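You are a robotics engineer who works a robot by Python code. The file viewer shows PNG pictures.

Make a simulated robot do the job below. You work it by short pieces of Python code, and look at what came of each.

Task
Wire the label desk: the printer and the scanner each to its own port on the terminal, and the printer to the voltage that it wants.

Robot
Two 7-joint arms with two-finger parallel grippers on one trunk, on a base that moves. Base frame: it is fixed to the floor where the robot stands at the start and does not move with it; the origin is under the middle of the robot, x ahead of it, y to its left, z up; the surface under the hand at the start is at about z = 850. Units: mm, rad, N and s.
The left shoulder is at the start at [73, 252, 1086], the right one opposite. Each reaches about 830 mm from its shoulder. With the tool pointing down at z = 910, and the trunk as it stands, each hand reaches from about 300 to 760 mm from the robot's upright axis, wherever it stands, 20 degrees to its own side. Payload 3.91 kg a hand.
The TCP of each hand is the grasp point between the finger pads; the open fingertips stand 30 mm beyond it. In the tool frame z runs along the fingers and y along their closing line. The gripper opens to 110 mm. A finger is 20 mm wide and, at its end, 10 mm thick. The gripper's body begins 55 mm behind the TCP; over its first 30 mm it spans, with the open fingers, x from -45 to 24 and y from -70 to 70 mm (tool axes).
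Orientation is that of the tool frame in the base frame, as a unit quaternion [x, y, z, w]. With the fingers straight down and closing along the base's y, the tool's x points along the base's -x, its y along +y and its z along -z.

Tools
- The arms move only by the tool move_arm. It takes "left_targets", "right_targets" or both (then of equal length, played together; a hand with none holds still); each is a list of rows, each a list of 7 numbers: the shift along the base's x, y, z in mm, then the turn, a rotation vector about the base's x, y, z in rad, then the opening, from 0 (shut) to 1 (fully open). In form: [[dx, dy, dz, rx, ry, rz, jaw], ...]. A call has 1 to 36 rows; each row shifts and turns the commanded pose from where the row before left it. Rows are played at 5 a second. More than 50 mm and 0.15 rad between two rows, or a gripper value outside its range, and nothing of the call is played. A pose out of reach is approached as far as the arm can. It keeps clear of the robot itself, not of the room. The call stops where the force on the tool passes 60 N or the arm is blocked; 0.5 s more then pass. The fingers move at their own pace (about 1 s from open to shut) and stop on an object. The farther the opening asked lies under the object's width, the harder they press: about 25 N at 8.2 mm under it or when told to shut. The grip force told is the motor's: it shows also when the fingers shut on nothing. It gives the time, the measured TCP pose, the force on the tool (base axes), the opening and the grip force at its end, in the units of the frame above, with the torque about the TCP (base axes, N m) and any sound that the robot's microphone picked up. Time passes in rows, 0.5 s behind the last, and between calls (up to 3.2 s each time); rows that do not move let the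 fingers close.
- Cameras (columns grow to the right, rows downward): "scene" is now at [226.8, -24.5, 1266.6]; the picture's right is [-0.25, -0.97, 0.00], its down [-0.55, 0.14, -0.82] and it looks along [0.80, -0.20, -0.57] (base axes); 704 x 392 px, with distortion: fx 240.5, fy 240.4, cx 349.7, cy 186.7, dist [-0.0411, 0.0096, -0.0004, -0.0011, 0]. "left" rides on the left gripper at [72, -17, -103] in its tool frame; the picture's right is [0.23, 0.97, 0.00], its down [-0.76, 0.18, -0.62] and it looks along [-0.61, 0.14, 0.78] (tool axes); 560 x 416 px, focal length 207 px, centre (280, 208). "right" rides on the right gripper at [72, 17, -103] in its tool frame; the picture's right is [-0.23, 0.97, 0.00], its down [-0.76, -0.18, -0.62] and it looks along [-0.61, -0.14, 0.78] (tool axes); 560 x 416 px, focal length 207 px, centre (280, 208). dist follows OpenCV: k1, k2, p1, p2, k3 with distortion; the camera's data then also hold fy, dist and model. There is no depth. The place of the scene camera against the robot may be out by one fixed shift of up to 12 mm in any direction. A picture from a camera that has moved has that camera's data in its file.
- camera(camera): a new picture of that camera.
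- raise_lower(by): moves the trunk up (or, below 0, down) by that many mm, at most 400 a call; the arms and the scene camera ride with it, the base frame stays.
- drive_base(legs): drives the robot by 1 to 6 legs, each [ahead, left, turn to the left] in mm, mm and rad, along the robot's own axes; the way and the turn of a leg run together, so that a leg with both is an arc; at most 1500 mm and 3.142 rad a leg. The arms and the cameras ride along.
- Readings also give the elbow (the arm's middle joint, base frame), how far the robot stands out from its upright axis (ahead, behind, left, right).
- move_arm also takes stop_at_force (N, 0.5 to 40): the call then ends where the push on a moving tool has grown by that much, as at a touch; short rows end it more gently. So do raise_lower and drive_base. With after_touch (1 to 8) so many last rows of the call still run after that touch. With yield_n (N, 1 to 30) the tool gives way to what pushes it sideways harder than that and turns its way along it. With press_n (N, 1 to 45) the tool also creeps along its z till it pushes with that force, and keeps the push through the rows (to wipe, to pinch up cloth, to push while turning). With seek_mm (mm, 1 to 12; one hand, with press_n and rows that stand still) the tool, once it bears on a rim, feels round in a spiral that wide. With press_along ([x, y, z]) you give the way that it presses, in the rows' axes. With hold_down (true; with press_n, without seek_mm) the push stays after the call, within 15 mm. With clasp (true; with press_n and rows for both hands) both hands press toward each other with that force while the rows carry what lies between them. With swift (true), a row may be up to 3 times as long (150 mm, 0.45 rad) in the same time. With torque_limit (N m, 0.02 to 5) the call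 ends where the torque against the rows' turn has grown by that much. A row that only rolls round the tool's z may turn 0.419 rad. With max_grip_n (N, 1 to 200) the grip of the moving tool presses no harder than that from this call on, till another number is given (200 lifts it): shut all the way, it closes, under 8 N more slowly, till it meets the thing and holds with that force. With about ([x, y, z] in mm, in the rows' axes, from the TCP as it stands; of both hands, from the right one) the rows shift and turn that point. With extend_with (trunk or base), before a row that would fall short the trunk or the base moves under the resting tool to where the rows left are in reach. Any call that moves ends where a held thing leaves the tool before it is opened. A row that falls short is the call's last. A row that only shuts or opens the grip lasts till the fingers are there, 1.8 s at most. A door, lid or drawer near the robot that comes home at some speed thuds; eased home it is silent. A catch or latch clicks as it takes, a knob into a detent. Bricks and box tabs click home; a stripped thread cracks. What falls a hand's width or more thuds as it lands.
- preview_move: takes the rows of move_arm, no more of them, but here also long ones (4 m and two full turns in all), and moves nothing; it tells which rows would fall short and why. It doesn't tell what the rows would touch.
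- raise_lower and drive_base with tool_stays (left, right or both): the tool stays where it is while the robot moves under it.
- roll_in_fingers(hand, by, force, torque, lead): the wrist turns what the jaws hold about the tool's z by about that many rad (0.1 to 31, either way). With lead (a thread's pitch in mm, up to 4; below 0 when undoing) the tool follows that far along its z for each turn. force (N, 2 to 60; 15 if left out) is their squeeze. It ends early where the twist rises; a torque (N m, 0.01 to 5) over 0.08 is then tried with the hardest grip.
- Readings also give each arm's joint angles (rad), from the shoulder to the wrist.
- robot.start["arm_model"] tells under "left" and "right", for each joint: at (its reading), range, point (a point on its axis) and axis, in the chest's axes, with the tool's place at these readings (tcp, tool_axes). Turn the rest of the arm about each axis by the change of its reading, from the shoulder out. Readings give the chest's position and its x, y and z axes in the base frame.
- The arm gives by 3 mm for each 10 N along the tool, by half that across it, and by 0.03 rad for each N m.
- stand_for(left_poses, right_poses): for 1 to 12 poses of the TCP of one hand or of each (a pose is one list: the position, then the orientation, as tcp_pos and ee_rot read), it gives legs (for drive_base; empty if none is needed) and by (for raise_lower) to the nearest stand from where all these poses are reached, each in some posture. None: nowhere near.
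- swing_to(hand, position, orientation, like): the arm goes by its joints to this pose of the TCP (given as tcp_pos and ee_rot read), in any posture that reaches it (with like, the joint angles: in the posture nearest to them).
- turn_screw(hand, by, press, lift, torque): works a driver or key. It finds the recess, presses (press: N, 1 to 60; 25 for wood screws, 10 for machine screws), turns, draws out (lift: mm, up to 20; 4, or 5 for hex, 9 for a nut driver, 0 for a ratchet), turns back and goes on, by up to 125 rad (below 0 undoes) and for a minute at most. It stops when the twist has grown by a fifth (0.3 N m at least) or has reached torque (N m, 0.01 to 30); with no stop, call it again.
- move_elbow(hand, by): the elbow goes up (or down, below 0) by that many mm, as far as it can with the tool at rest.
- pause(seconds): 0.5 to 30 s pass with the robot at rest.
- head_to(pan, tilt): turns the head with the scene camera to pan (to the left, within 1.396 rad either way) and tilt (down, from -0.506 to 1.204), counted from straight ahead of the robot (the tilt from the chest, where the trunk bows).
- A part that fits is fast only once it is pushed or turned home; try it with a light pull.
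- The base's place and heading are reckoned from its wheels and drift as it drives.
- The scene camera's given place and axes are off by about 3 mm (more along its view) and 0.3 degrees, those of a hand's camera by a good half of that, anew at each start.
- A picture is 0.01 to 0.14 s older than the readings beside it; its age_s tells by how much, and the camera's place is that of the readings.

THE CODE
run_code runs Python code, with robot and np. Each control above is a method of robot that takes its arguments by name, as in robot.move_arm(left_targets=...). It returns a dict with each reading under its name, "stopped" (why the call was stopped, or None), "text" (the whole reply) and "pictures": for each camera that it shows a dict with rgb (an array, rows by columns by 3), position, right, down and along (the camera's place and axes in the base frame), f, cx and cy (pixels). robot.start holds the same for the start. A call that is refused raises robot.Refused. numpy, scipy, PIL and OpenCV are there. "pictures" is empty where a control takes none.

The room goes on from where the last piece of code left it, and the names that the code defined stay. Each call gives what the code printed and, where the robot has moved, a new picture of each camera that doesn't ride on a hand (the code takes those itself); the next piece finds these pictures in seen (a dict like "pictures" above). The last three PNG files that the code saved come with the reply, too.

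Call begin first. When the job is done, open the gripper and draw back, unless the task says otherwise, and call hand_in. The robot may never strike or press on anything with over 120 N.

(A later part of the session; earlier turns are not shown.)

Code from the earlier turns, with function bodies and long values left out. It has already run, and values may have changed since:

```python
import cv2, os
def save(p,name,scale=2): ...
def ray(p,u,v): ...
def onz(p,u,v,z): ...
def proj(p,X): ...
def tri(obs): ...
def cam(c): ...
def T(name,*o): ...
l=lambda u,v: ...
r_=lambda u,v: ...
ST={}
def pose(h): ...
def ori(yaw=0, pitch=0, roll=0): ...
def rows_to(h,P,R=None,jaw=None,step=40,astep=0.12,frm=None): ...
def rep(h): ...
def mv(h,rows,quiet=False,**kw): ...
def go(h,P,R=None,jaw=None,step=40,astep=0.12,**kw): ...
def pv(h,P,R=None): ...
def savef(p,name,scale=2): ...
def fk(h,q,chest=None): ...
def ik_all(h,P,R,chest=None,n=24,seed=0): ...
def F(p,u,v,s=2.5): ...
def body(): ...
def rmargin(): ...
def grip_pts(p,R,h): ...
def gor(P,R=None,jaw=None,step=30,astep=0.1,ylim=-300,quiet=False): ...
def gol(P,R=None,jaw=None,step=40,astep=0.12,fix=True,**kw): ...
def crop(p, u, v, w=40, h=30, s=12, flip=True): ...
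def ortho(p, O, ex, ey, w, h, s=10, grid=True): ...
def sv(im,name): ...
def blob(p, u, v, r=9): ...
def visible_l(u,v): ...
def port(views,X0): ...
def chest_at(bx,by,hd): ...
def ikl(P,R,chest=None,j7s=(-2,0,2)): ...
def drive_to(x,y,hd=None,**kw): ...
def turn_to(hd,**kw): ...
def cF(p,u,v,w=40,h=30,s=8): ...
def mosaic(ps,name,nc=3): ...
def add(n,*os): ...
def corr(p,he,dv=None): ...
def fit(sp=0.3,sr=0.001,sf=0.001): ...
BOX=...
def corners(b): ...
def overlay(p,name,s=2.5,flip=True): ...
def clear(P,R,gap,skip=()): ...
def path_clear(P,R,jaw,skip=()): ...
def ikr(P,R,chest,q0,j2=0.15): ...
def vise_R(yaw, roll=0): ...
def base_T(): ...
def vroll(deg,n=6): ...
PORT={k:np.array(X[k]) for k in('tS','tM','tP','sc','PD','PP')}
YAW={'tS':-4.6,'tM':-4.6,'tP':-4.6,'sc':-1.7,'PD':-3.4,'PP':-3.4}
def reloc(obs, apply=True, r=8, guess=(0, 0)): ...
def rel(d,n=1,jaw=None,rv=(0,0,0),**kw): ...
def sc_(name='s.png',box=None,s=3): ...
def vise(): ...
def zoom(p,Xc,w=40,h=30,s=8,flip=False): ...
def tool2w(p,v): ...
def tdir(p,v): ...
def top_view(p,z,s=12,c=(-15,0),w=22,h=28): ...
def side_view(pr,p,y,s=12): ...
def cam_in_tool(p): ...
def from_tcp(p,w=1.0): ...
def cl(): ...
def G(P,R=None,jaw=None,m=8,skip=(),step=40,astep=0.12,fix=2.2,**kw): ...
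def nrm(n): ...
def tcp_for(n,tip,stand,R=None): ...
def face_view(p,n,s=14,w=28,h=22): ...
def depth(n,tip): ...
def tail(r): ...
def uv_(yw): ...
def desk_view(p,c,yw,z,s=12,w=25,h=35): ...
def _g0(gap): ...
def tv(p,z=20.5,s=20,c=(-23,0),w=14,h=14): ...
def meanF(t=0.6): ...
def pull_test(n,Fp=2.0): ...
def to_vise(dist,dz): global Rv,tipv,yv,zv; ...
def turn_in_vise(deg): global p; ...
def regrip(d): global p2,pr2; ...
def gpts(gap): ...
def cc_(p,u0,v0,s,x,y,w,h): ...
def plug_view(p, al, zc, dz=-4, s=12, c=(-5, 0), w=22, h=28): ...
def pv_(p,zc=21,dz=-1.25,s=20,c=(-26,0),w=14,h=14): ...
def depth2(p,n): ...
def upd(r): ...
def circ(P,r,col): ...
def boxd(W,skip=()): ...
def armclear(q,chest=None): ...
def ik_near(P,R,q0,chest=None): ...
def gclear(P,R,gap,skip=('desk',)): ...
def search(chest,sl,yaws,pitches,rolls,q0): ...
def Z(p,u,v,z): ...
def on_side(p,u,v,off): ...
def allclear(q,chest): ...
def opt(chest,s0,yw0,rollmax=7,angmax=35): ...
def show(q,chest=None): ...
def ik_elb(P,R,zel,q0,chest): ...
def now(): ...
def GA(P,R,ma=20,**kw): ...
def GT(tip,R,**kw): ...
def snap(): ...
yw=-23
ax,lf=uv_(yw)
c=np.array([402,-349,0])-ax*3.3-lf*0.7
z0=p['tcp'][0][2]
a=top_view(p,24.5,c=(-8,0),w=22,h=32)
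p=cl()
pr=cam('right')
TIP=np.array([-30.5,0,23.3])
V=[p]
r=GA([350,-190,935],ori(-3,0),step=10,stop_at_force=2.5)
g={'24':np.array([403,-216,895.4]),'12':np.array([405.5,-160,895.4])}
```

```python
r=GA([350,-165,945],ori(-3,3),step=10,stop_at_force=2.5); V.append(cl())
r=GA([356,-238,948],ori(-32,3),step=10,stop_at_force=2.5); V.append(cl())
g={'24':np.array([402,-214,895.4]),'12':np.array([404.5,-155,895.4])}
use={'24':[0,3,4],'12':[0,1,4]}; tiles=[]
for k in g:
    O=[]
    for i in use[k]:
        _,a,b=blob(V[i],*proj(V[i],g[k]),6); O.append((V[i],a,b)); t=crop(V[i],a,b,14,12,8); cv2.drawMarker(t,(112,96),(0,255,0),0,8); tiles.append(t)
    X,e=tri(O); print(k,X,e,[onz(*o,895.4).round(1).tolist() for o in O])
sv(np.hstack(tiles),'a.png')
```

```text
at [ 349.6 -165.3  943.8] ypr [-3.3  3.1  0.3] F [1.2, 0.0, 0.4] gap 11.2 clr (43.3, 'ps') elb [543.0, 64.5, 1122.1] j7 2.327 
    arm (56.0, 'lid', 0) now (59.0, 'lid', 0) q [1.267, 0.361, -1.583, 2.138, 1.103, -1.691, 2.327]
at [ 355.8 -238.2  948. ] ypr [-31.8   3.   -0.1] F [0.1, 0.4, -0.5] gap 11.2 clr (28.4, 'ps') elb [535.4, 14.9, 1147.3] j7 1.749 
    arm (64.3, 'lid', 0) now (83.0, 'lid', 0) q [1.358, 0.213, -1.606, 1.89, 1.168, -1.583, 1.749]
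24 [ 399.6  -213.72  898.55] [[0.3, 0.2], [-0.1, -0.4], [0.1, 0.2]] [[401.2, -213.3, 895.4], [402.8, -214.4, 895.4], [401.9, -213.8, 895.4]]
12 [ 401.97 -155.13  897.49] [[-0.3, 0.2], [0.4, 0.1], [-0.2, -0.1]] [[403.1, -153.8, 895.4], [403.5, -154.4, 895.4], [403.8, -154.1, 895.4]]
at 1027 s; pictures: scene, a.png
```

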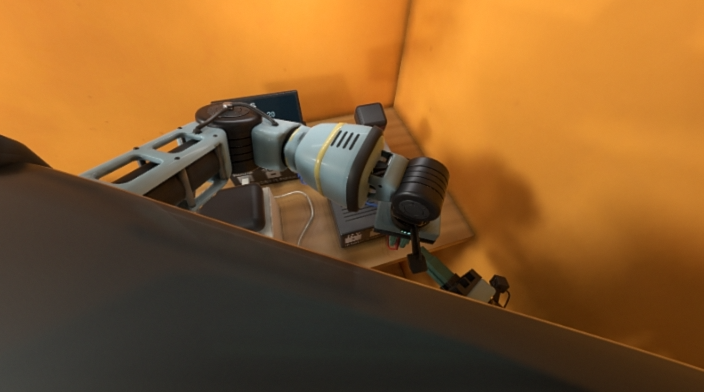

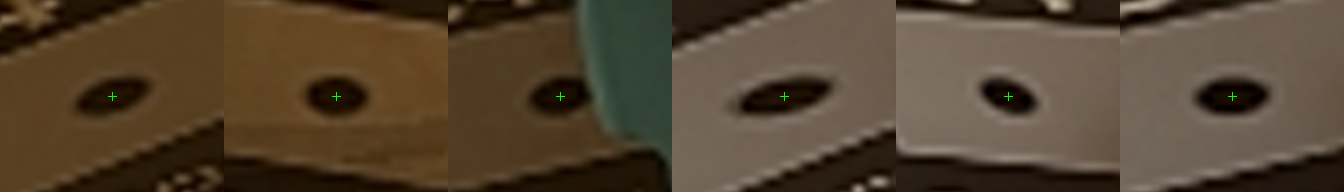

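```python
PORT['24']=np.array([402.0,-213.9,895.4]); YAW['24']=-2.0; PORT['12']=np.array([403.9,-154.1,895.4]); YAW['12']=-2.0
n='24'; nx,ny=nrm(n)
P,R=tcp_for(n,TIP,10)
r=GA(P+[-3,0,20],R,step=10,stop_at_force=2.5)
r=GA(P,R,step=6,stop_at_force=2.5)
p=cl(); pr=cam('right'); print(depth2(p,n)); print(blob(pr,*proj(pr,PORT[n]),6)[1:],proj(pr,PORT[n]))
sv(np.hstack([face_view(p,n),ortho(pr,PORT[n],nx,[0,0,-1],28,22,14)]),'a.png'); sv(tv(p,23.3,c=(-30,0),w=14,h=20),'b.png')
```

```text
at [ 357.5 -212.3  937.8] ypr [-2.2  0.2 -0.2] F [0.5, 0.0, 0.3] gap 11.2 clr (29.3, 'ps') elb [536.4, 38.5, 1122.7] j7 2.234 
    arm (56.5, 'lid', 0) now (59.1, 'lid', 0) q [1.269, 0.283, -1.546, 1.946, 1.147, -1.632, 2.234]
at [ 363.1 -211.6  918.5] ypr [-2.4 -0.2  0.1] F [-1.1, -0.1, -0.8] gap 11.2 clr (31.6, 'ps') elb [533.7, 46.0, 1113.0] j7 2.196 
    arm (51.2, 'lid', 0) now (50.5, 'lid', 0) q [1.241, 0.291, -1.566, 1.913, 1.119, -1.597, 2.196]
[-8.5  1.  -0.5]
(np.float64(340.273), np.float64(122.086)) [341.51 123.9 ]
at 1030 s; pictures: scene, a.png, b.png
```

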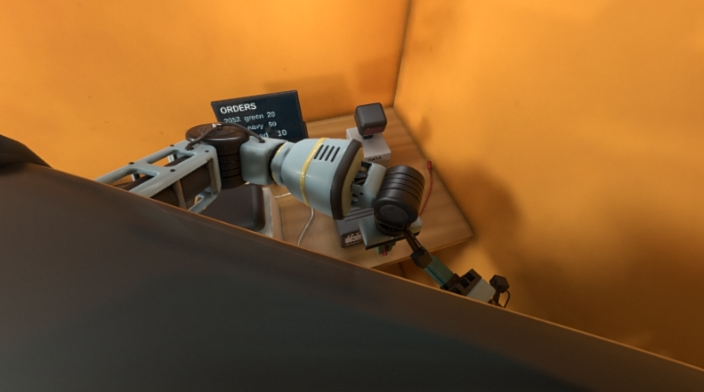

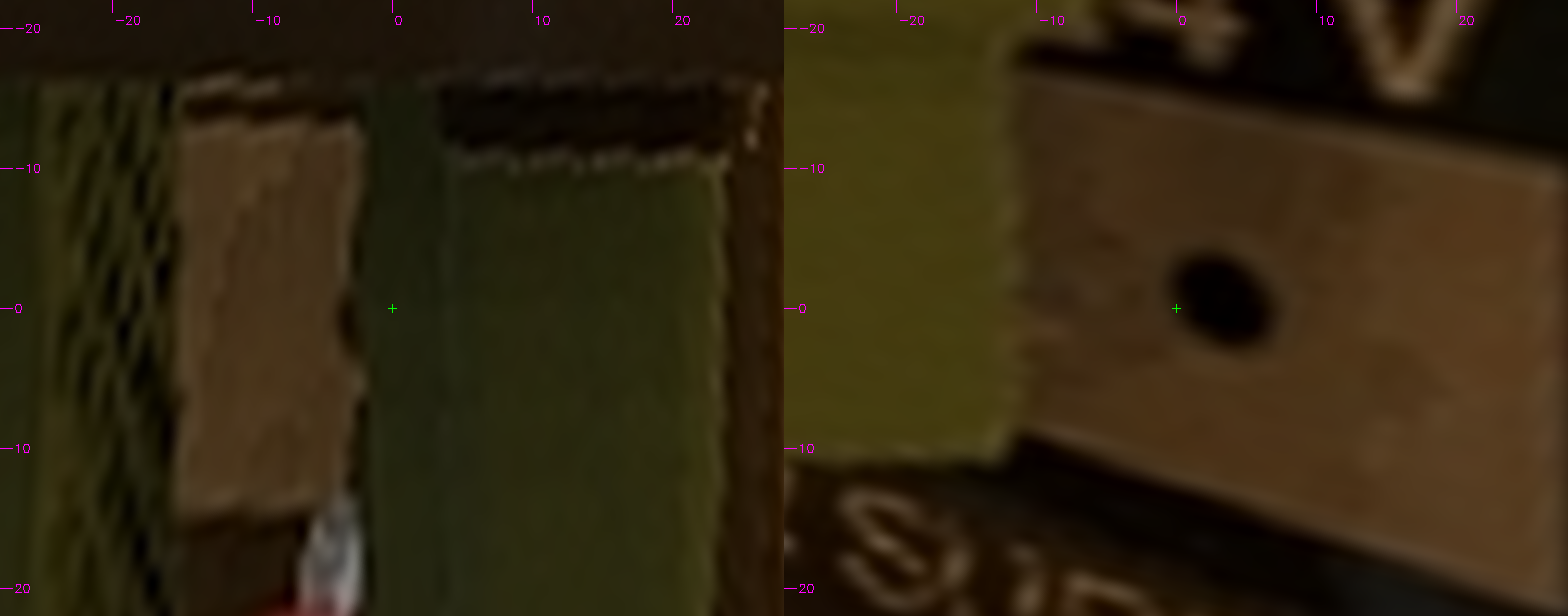

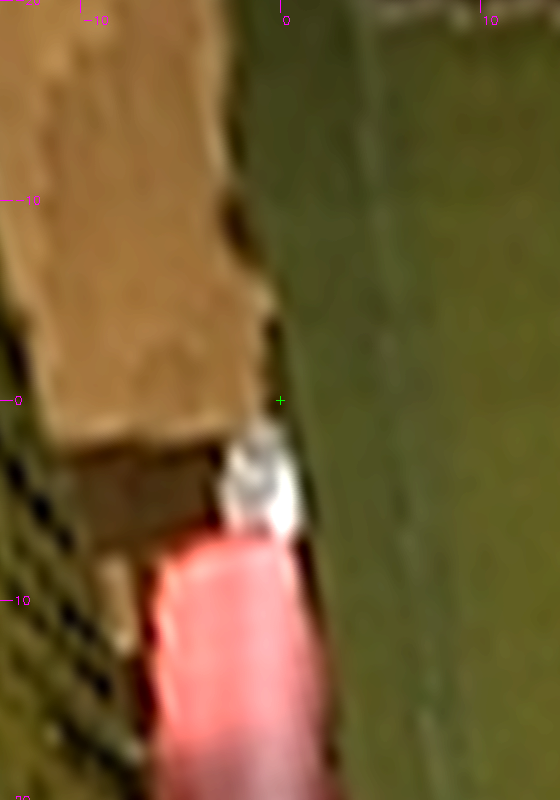

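```python
TIP=np.array([-29.5,0,23.3])
rel(-ny*0.9+[0,0,0.2],1)
r=rel(nx*12,16,stop_at_force=3)
p=cl(); print(depth2(p,n), r['stopped'], meanF()); sv(tv(p,23.3,c=(-28,0),w=14,h=16),'a.png')
```

```text
left p [ 362.9 -212.8  919.2] z [-0.004, 0.0, -1.0] y [0.042, 0.999, -0.0] F [-0.8, 0.3, 0.0] T [-0.01, 0.01, 0.02] gap 11.2 gf 25.3 stop None
left p [ 373.4 -214.1  919.1] z [-0.006, 0.002, -1.0] y [0.042, 0.999, 0.002] F [-1.7, 0.8, -1.3] T [0.04, 0.03, 0.0] gap 11.3 gf 25.3 stop None
[ 0.9 -0.8  0.2] None [-0.2  2.5 -1.8]
at 1036 s; pictures: scene, a.png
```

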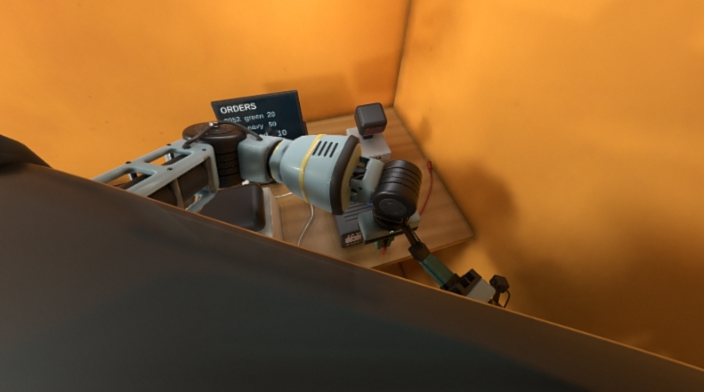

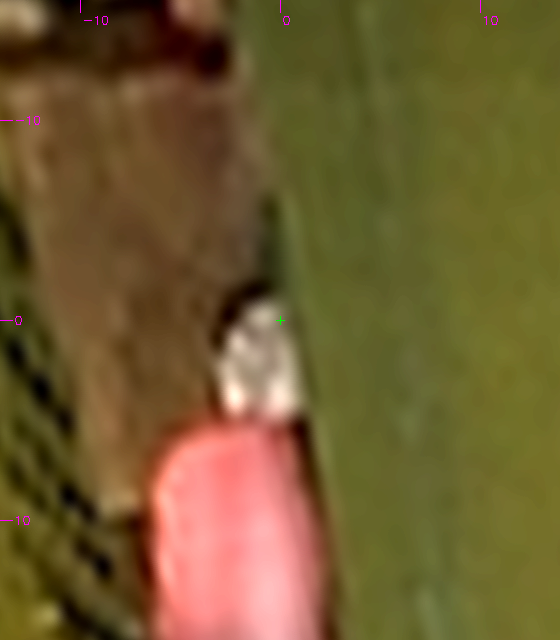

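```python
rel(ny*0.45+[0,0,-0.55],1); print(meanF())
r=rel(nx*7,14,stop_at_force=10)
p=cl(); print(depth2(p,n), r['stopped'], meanF()); tail(r); sv(tv(p,23.3,c=(-28,0),w=14,h=16),'a.png')
```

```text
left p [ 373.4 -214.1  919.1] z [-0.006, 0.0, -1.0] y [0.042, 0.999, -0.0] F [0.1, 1.1, -1.0] T [0.05, 0.03, 0.06] gap 11.2 gf 25.2 stop None
[-0.7  1.1 -0.2]
left p [ 378.5 -214.1  919.3] z [-0.01, 0.002, -1.0] y [0.042, 0.999, 0.002] F [-7.1, 1.1, 2.2] T [-0.01, 0.12, 0.03] gap 11.2 gf 25.4 stop None
[ 5.1 -0.6  0.2] None [-7.6  2.2  0.7]
   | ['stops so far: 2']
at 1041 s; pictures: scene, a.png
```

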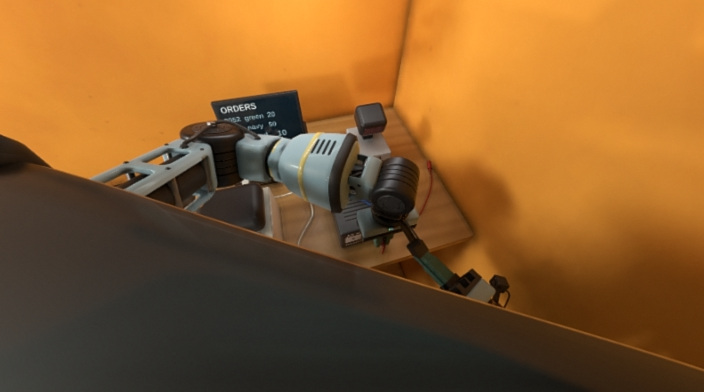

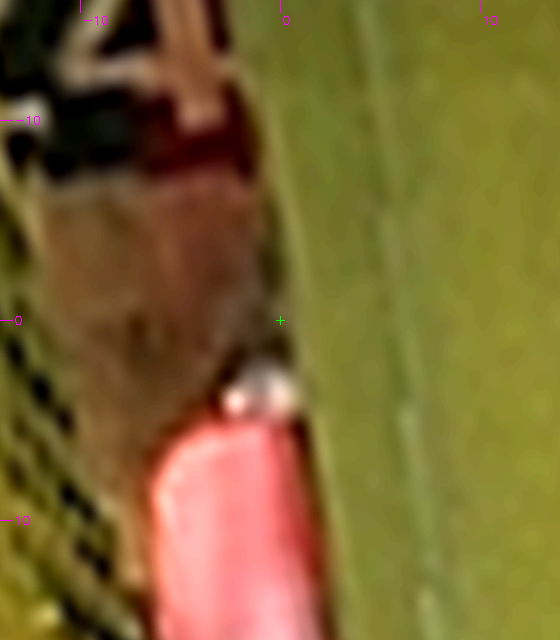

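```python
r=rel(nx*6.5+ny*0.4,13,stop_at_force=12)
p=cl(); print(depth2(p,n), r['stopped'], meanF()); tail(r); sv(tv(p,23.3,c=(-28,0),w=14,h=16),'a.png')
```

```text
left p [ 383.8 -213.8  919.2] z [-0.012, 0.0, -1.0] y [0.046, 0.999, -0.0] F [-7.4, -1.4, -1.6] T [-0.03, 0.24, -0.02] gap 11.2 gf 25.4 stop None
   >> heard: snap
[10.6 -0.3  0.4] None [-8.1 -0.8 -1.5]
   | ['heard: snap', 'stops so far: 2']
at 1045 s; pictures: scene, a.png
```

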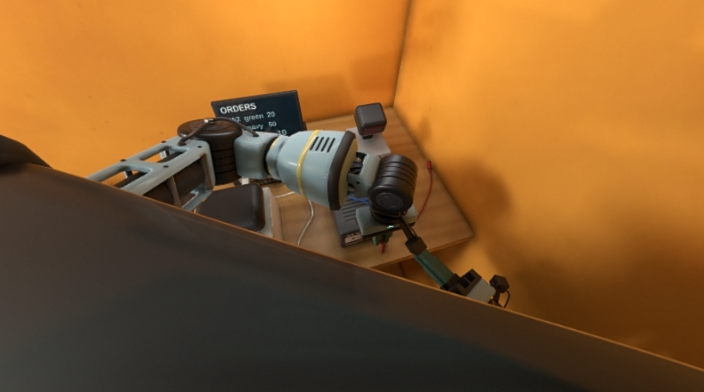

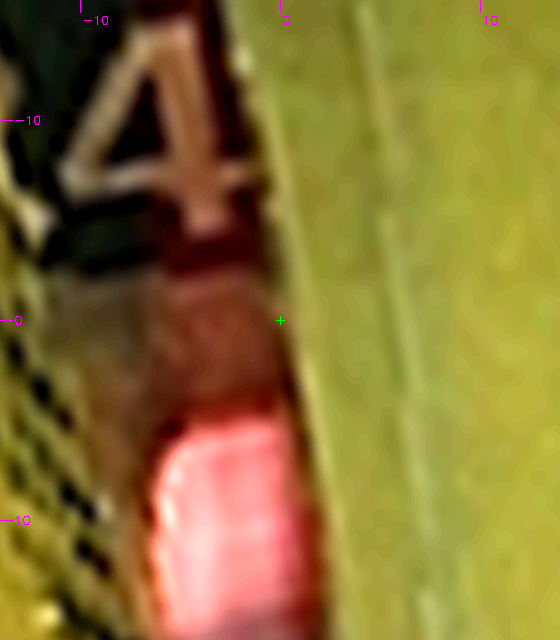

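```python
p=pull_test(n); print(depth2(p,n)); a=tv(p,23.3,c=(-28,0),w=14,h=16)
rel([0,0,0],2,jaw=0.22)
r=rel([-4,0,45],6,stop_at_force=2.5)
r=GA([400,-250,1000],ori(-35,5),step=15,stop_at_force=2.5)
r=GA([440,-320,1000],ori(-50,8),jaw=0.45,step=15,stop_at_force=2.5)
p=cl(); pr=cam('right'); sv(np.hstack([a,ortho(pr,PORT[n],nx,[0,0,-1],40,32,10)]),'b.png'); savef(p,'a.png',2.5)
```

```text
pull 3.3 after backing 6.1 [ 3.2 -1.9 -0.1]
[10.8 -0.1  0.8]
left p [ 381.  -213.4  918.5] z [0.0, 0.002, -1.0] y [0.032, 0.999, 0.002] F [0.0, 0.1, -0.5] T [-0.01, 0.03, -0.02] gap 24.1 gf 0.0 stop None
left p [ 376.8 -212.8  964.3] z [0.0, 0.002, -1.0] y [0.03, 1.0, 0.002] F [0.3, 0.2, 0.1] T [-0.01, -0.01, -0.02] gap 24.1 gf 0.1 stop None
at [ 399.3 -250.8  998.5] ypr [-35.3   4.6   0.3] F [-0.2, -0.2, -0.8] gap 24.1 clr (14.4, 'ps') elb [544.5, 22.3, 1178.5] j7 1.59 
    arm (83.6, 'lid', 0) now (116.1, 'lid', 0) q [1.452, 0.258, -1.522, 1.857, 1.255, -1.63, 1.59]
at [ 440.8 -320.8  998.7] ypr [-50.    8.3  -0.2] F [0.1, 0.0, 0.1] gap 49.1 clr (37.9, 'ps') elb [534.9, -13.3, 1193.5] j7 1.164 
    arm (109.3, 'wallR', 5) now (109.7, 'wallR', 5) q [1.501, 0.154, -1.536, 1.566, 1.239, -1.513, 1.164]
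at 1061 s; pictures: scene, b.png, a.png
```

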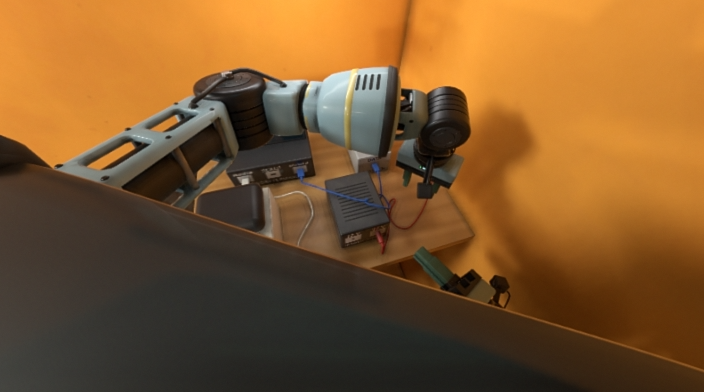

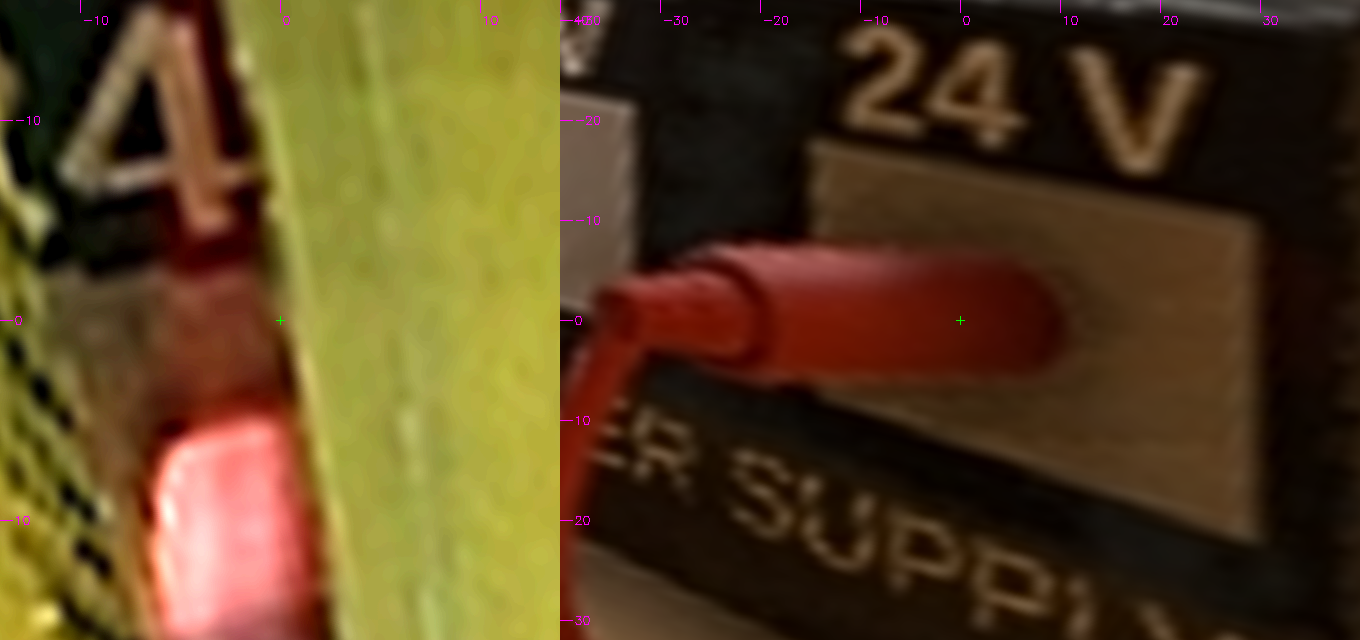

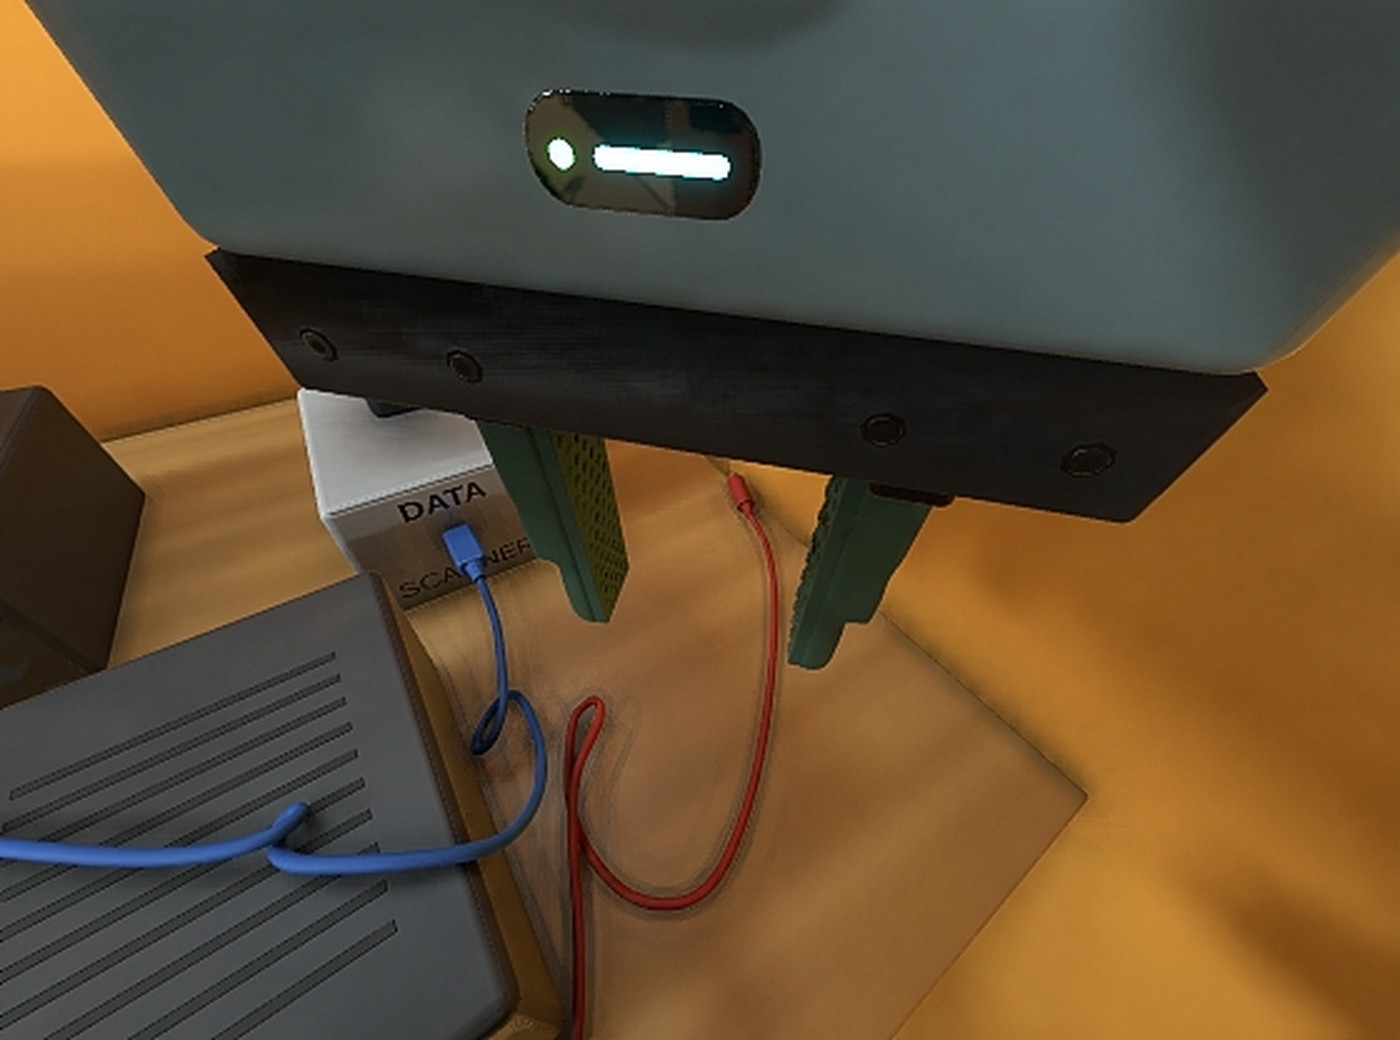

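```python
S=np.array([Z(p,*uv,852.2)[:2] for uv in [(752,512),(772,560),(774,620),(770,700),(757,770),(738,840),(712,888),(670,905),(620,890)]]); print(S.tolist(),'plug',Z(p,735,476,856.3),Z(p,745,504,856.3))
print('wall foot',Z(p,880,610,850.3),Z(p,1087,797,850.3))
```

```text
[[556.7, -457.6], [516.1, -438.8], [481.9, -409.0], [447.9, -374.9], [426.6, -347.7], [410.6, -323.3], [404.0, -304.9], [409.2, -289.0], [424.2, -276.4]] plug [ 590.  -469.5  856.3] [ 562.5 -455.7  856.3]
wall foot [ 452.3 -465.4  850.3] [ 332.5 -459.3  850.3]
at 1061 s; pictures: none, as the robot has not moved
```

```python
yw=-47; Rg=ori(yw,5); c=np.array([453,-380.])
r=GT([*c,880],Rg,jaw=0.2,step=12,stop_at_force=2.5)
r=GT([*c,857],Rg,step=5,stop_at_force=2.5,m=3)
p=cl(); sv(desk_view(p,c,yw,852.2),'a.png')
r=rel([0,0,-7],14,stop_at_force=2); print(meanF())
rel([0,0,0.2],2,jaw=0.0)
r=rel([0,0,8],3,stop_at_force=2.5); p=cl(); savef(p,'b.png',2)
```

```text
at [ 450.5 -378.2  910.8] ypr [-47.3   4.8  -0.1] F [0.1, 0.3, -0.5] gap 22.1 clr (26.0, 'wallR') elb [477.9, -64.7, 1150.2] j7 0.972 
    arm (48.9, 'wallR', 5) now (48.3, 'wallR', 5) q [1.37, -0.077, -1.573, 1.065, 1.197, -1.384, 0.972]
at [ 451.7 -377.9  886.5] ypr [-46.8   4.7   0.4] F [0.6, 0.0, 0.0] gap 22.1 clr (5.8, 'desk') elb [467.3, -66.6, 1138.6] j7 0.949 
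    arm (49.0, 'wallR', 5) now (48.0, 'wallR', 5) q [1.333, -0.098, -1.587, 1.002, 1.175, -1.351, 0.949]
left p [ 451.7 -377.7  880.5] z [0.061, -0.055, -0.997] y [0.729, 0.685, 0.007] F [0.2, -0.7, 0.3] T [0.02, -0.01, -0.01] gap 22.1 gf 0.0 stop stopped in row 14 (left hand): the force on the tool changed by as much as was asked; the commanded pose now lies on the row's line, as far along as the tool got
[ 0.   0.2 -0.5]
left p [ 451.7 -377.7  880.5] z [0.061, -0.055, -0.997] y [0.729, 0.685, 0.007] F [0.2, 0.4, 0.0] T [0.01, -0.05, 0.0] gap 3.4 gf 24.9 stop None
left p [ 452.3 -379.2  888.4] z [0.06, -0.057, -0.997] y [0.729, 0.684, 0.005] F [-0.4, -0.2, -0.5] T [0.0, -0.03, 0.01] gap 3.4 gf 24.6 stop None
at 1073 s; pictures: scene, a.png, b.png
```

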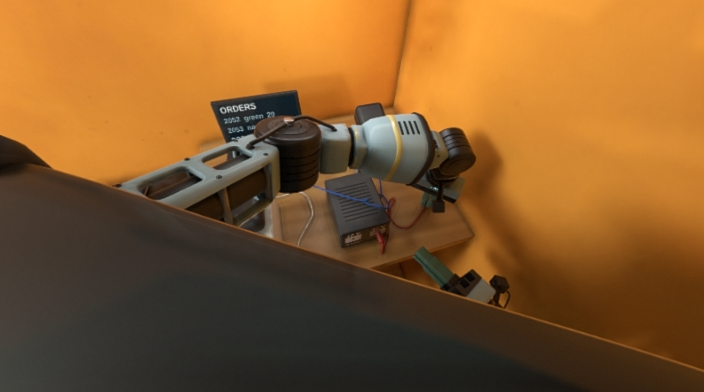

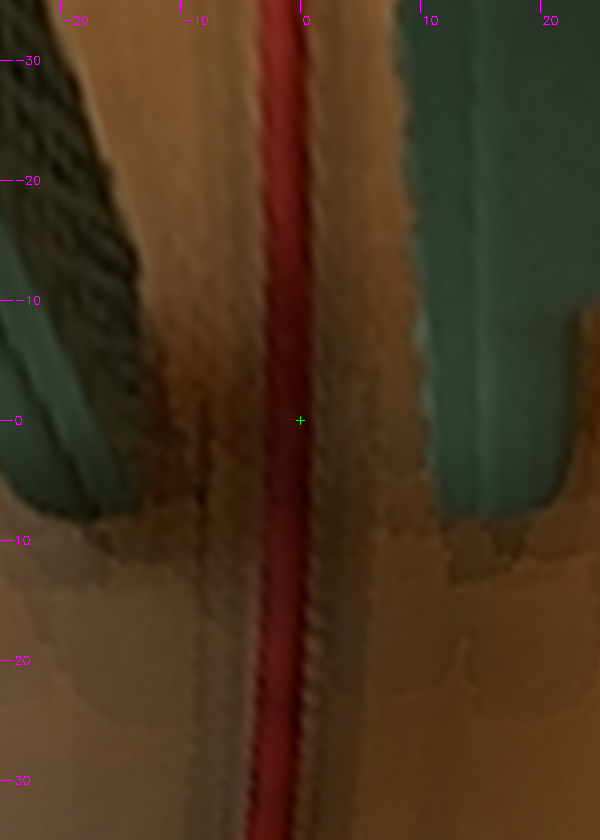

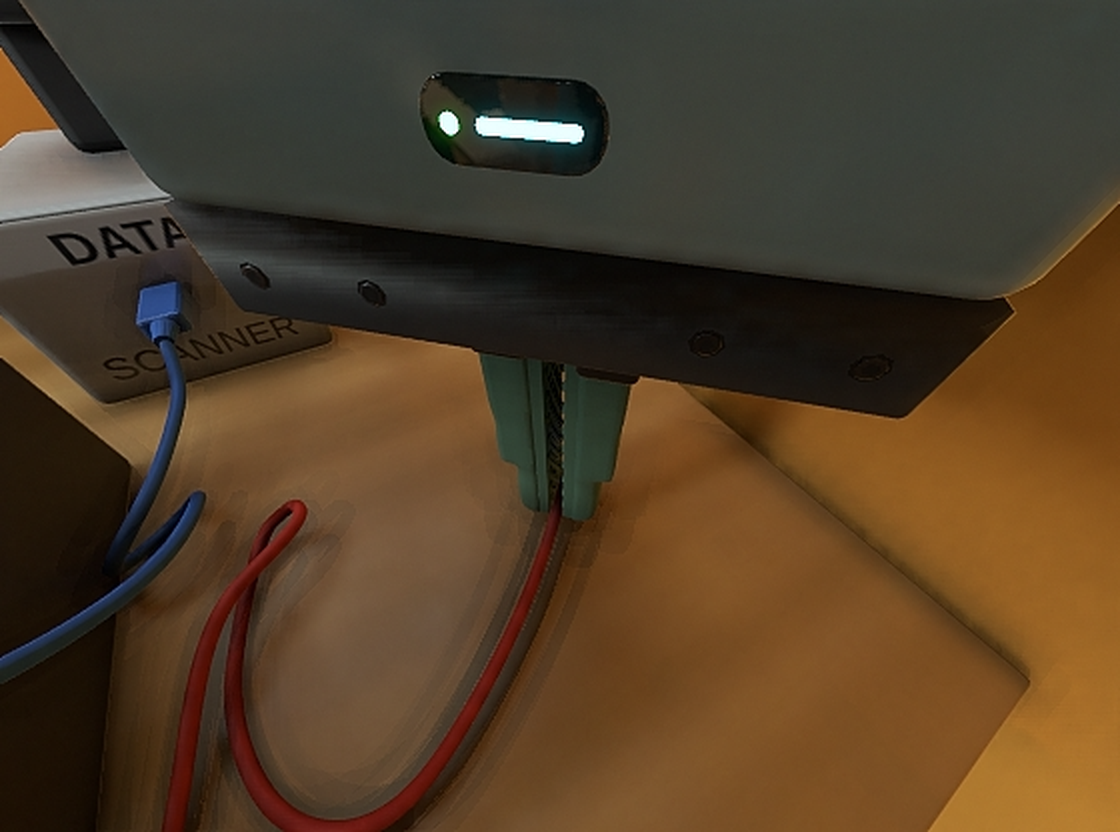

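```python
def addvise():
    pv_0,Rv_=pose('right'); z=Rv_.apply([0,0,1]); yv_=np.degrees(np.arctan2(z[1],z[0])); a,l=uv_(yv_); zc=pv_0[2]
    BOX['vfing']=((pv_0-a*55-l*10)[:2].tolist(),yv_,85,20,zc-21,zc+21)
    BOX['vbody']=((pv_0-a*240-l*45)[:2].tolist(),yv_,187,92,zc-68,zc+68)
    BOX['vcam']=((pv_0-a*140-l*107)[:2].tolist(),yv_,50,65,zc-45,zc+45)
addvise()
r=GT([420,-345,858],ori(-65,4),step=4,astep=0.04,stop_at_force=2,m=4); pa=cl()
r=GT([388,-322,858],ori(-82,3),step=4,astep=0.04,stop_at_force=2,m=4)
p=cl(); savef(p,'a.png',2); sc_(box=(300,100,500,290),s=4)
```

```text
at [ 418.5 -345.4  886.3] ypr [-64.8   4.   -0.1] F [-0.2, 0.4, -0.9] gap 3.4 clr (7.0, 'desk') elb [493.6, -39.7, 1136.6] j7 0.801 
    arm (53.5, 'wallR', 5) now (77.9, 'wallR', 5) q [1.339, 0.01, -1.635, 1.271, 1.189, -1.354, 0.801]
at [ 387.7 -318.3  887.8] ypr [-82.1   3.   -0.1] F [-0.8, -1.0, 0.2] gap 3.4 clr (5.8, 'desk') elb [502.4, -29.4, 1140.2] j7 0.632 
    arm (51.2, 'vfing', 7) now (50.5, 'vfing', 7) q [1.354, 0.058, -1.689, 1.44, 1.21, -1.349, 0.632]
at 1081 s; pictures: scene, a.png, s.png
```

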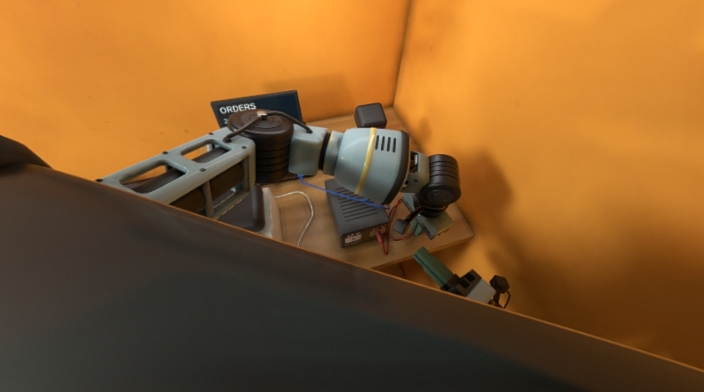

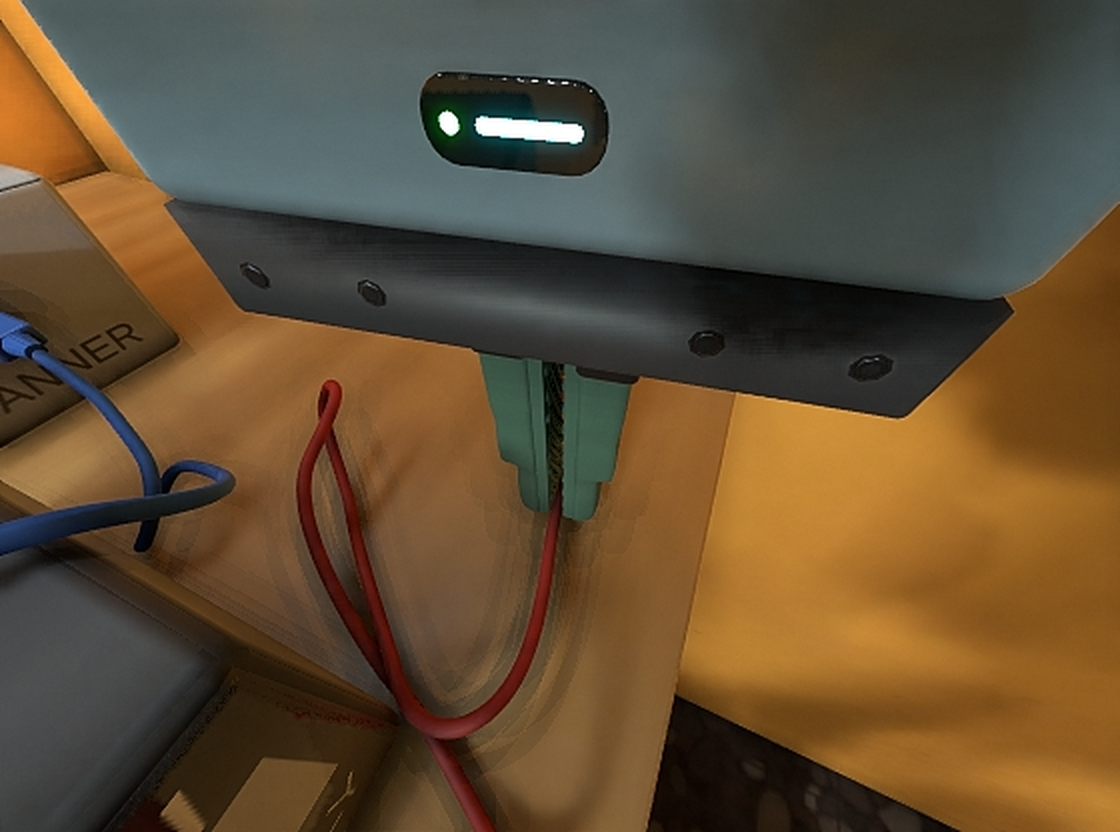

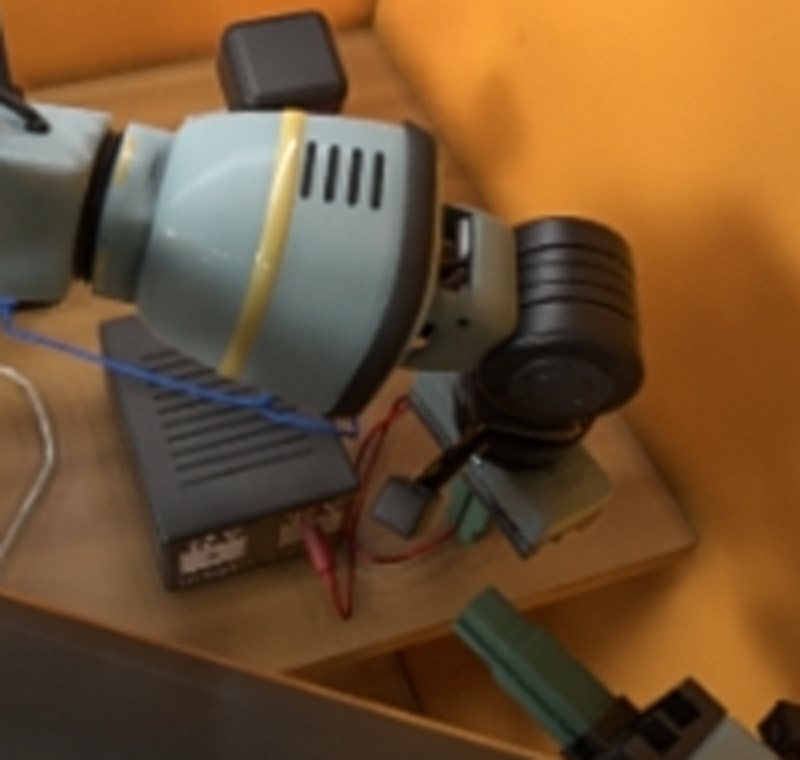

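```python
rel([0,0,-3],2,stop_at_force=2); rel([0,0,0],2,jaw=0.15)
r=rel([8,-3,50],6,stop_at_force=2)
r=GA([450,-350,960],ori(-45,8),jaw=0.45,step=15,stop_at_force=2.5)
p=cl(); savef(p,'a.png',2.5)
```

```text
left p [ 387.7 -318.5  885.8] z [0.004, -0.054, -0.999] y [0.99, 0.138, -0.004] F [-0.7, -0.4, -0.1] T [-0.02, -0.01, -0.03] gap 3.4 gf 25.1 stop None
left p [ 388.9 -318.1  885.9] z [0.004, -0.054, -0.999] y [0.99, 0.138, -0.004] F [0.7, -0.5, 0.7] T [0.0, -0.02, -0.02] gap 16.1 gf 0.0 stop None
left p [ 395.1 -321.8  935.9] z [0.004, -0.054, -0.999] y [0.99, 0.138, -0.004] F [0.5, 0.6, 0.2] T [0.02, -0.01, 0.01] gap 16.1 gf 0.0 stop None
at [ 450.6 -349.9  961.1] ypr [-44.9   7.8   0.4] F [0.0, -0.6, -0.6] gap 49.3 clr (46.9, 'vfing') elb [511.0, -34.2, 1172.9] j7 1.155 
    arm (80.1, 'wallR', 5) now (79.7, 'wallR', 5) q [1.442, 0.058, -1.555, 1.358, 1.189, -1.466, 1.155]
at 1088 s; pictures: scene, a.png
```

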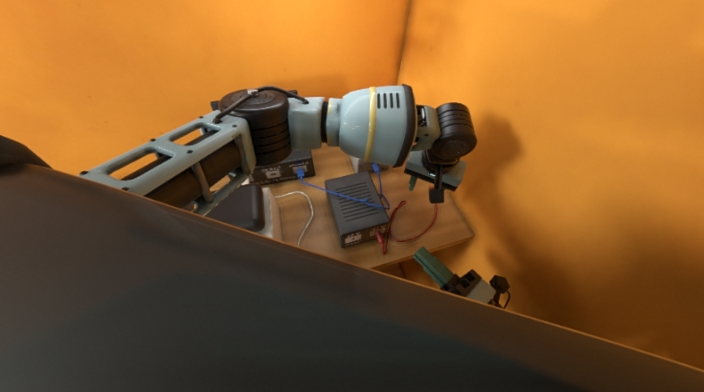

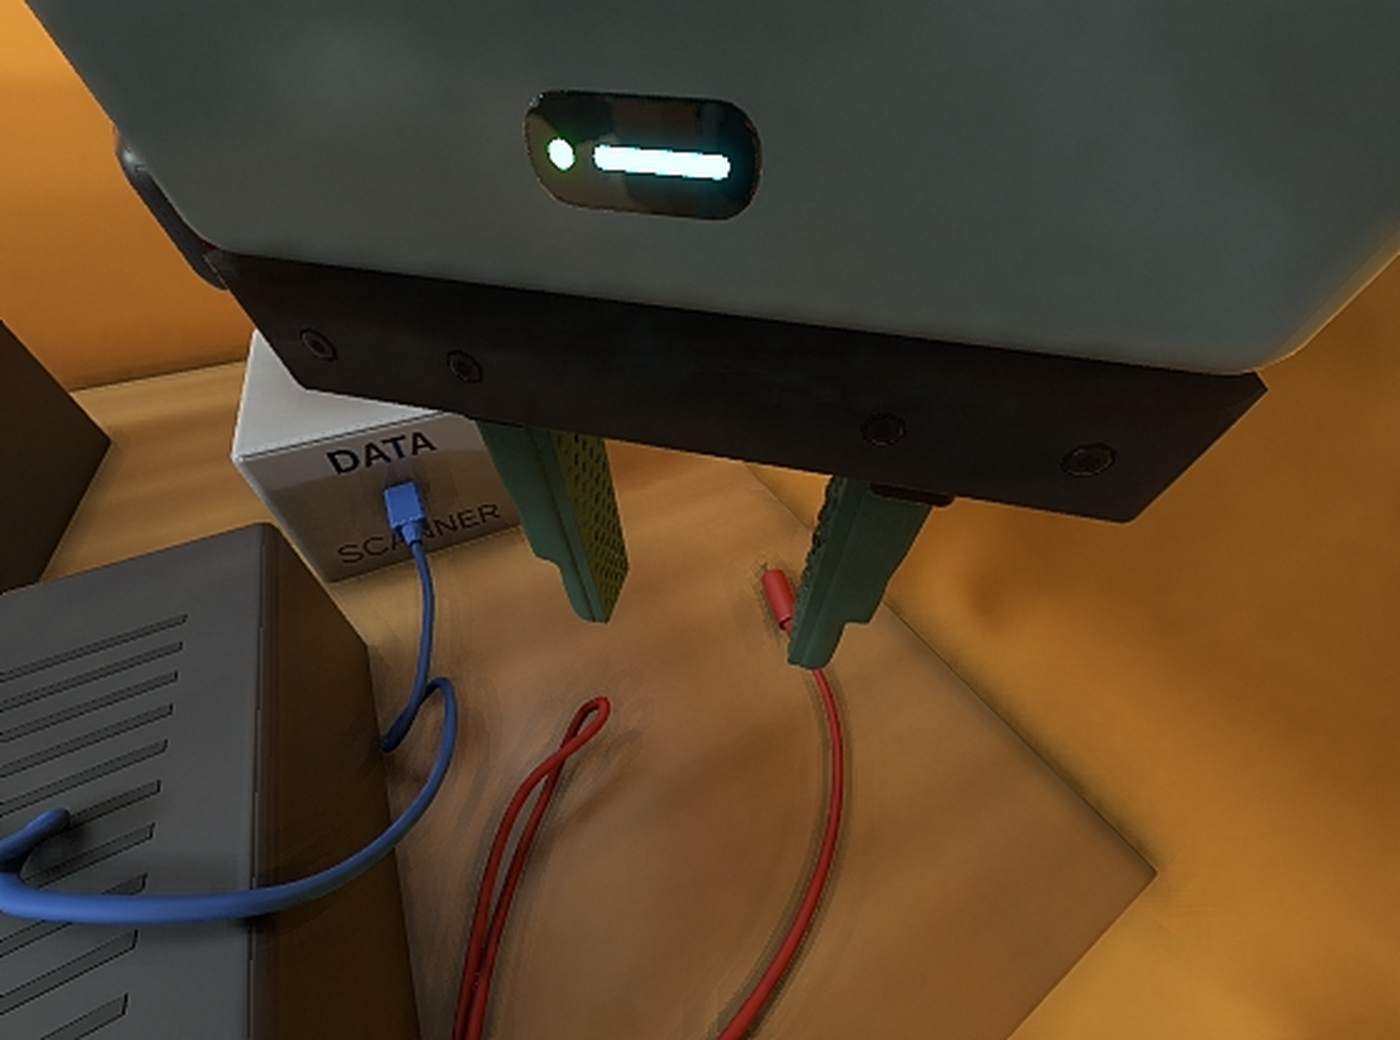

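```python
S=np.array([Z(p,*uv,852.2)[:2] for uv in [(820,672),(835,720),(838,770),(830,850),(800,930),(760,1000)]]); print(S.tolist(),'plug',Z(p,771,573,856.3),Z(p,786,622,856.3))
```

```text
[[447.8, -411.4], [428.4, -402.3], [413.3, -390.0], [395.2, -369.7], [383.9, -347.2], [377.7, -327.3]] plug [ 500.6 -424.6  856.3] [ 473.7 -412.7  856.3]
at 1088 s; pictures: none, as the robot has not moved
```

```python
yw=-55; Rg=ori(yw,5); c=np.array([404,-379.5])
r=GT([*c,885],Rg,jaw=0.2,step=12,stop_at_force=2.5)
r=GT([*c,857],Rg,step=5,stop_at_force=2.5,m=3)
p=cl(); sv(desk_view(p,c,yw,852.2),'b.png')
r=rel([0,0,-7.5],15,stop_at_force=2); print(meanF())
rel([0,0,0.2],2,jaw=0.0)
r=rel([0,0,7],3,stop_at_force=2.5)
assert ST['left_finger_gap']>2
r=GT([395,-350,858],ori(-70,4),step=4,astep=0.04,stop_at_force=2,m=4)
r=GT([384,-318,858],ori(-82,3),step=4,astep=0.04,stop_at_force=2,m=4)
rel([0,0,-3],2,stop_at_force=2); rel([0,0,0],2,jaw=0.15)
r=rel([8,-3,50],6,stop_at_force=2)
r=GA([435,-355,950],ori(-35,5),jaw=0.4,step=15,stop_at_force=2.5)
p=cl(); savef(p,'a.png',2.5)
```

```text
at [ 401.9 -376.8  914. ] ypr [-55.    5.2   0.1] F [-0.7, 0.8, 0.1] gap 22.2 clr (30.0, 'wallR') elb [471.5, -68.1, 1150.6] j7 0.979 
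    arm (46.5, 'wallR', 5) now (46.9, 'wallR', 5) q [1.374, -0.096, -1.613, 1.18, 1.194, -1.391, 0.979]
at [ 404.  -378.8  887. ] ypr [-55.1   4.8  -0.2] F [-0.4, 0.1, -0.6] gap 22.2 clr (5.8, 'desk') elb [461.1, -69.2, 1138.9] j7 0.944 
    arm (46.9, 'wallR', 5) now (45.9, 'wallR', 5) q [1.328, -0.117, -1.627, 1.11, 1.173, -1.347, 0.944]
left p [ 404.1 -377.5  881.2] z [0.044, -0.07, -0.997] y [0.82, 0.572, -0.004] F [0.3, 0.6, -0.6] T [-0.01, -0.02, 0.0] gap 22.2 gf 0.1 stop stopped in row 13 (left hand): the force on the tool changed by as much as was asked; the commanded pose now lies on the row's line, as far along as the tool got
[-0.1  0.4  0.2]
left p [ 405.2 -377.4  881.1] z [0.044, -0.07, -0.997] y [0.82, 0.572, -0.004] F [0.1, 0.4, 0.6] T [0.03, -0.01, 0.03] gap 2.9 gf 25.4 stop None
left p [ 404.3 -378.3  887.2] z [0.044, -0.07, -0.997] y [0.82, 0.572, -0.004] F [-0.2, 0.1, 0.1] T [0.0, 0.0, 0.01] gap 2.9 gf 25.2 stop None
at [ 393.1 -347.5  889.3] ypr [-69.8   4.3   0.1] F [0.4, 0.2, -0.1] gap 2.9 clr (6.3, 'desk') elb [481.8, -44.7, 1135.6] j7 0.784 
    arm (51.7, 'wallR', 5) now (67.2, 'vfing', 7) q [1.332, -0.023, -1.648, 1.304, 1.173, -1.361, 0.784]
at [ 385.6 -316.4  887.3] ypr [-81.9   3.1   0.1] F [0.2, -0.2, 0.2] gap 2.9 clr (7.2, 'desk') elb [498.7, -26.8, 1134.7] j7 0.641 
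    arm (46.2, 'vfing', 7) now (46.2, 'vfing', 7) q [1.335, 0.054, -1.674, 1.445, 1.185, -1.372, 0.641]
left p [ 382.6 -317.3  886. ] z [0.009, -0.053, -0.999] y [0.99, 0.141, 0.002] F [-0.6, -0.4, 0.3] T [0.02, 0.0, -0.01] gap 2.9 gf 24.6 stop None
left p [ 382.4 -317.3  886. ] z [0.009, -0.053, -0.999] y [0.99, 0.141, 0.002] F [-0.3, 0.6, 0.4] T [-0.03, 0.02, -0.02] gap 15.9 gf 0.0 stop None
left p [ 393.2 -319.6  934.5] z [0.009, -0.053, -0.999] y [0.99, 0.141, 0.002] F [0.9, 0.9, 0.2] T [0.02, 0.01, -0.01] gap 15.9 gf 0.0 stop None
at [ 434.9 -355.4  950.1] ypr [-35.1   4.6   0.1] F [0.4, 0.5, 0.0] gap 44.1 clr (43.8, 'vfing') elb [495.5, -47.0, 1162.8] j7 1.304 
    arm (65.9, 'wallR', 5) now (64.8, 'wallR', 5) q [1.405, -0.002, -1.534, 1.281, 1.199, -1.501, 1.304]
at 1111 s; pictures: scene, b.png, a.png
```

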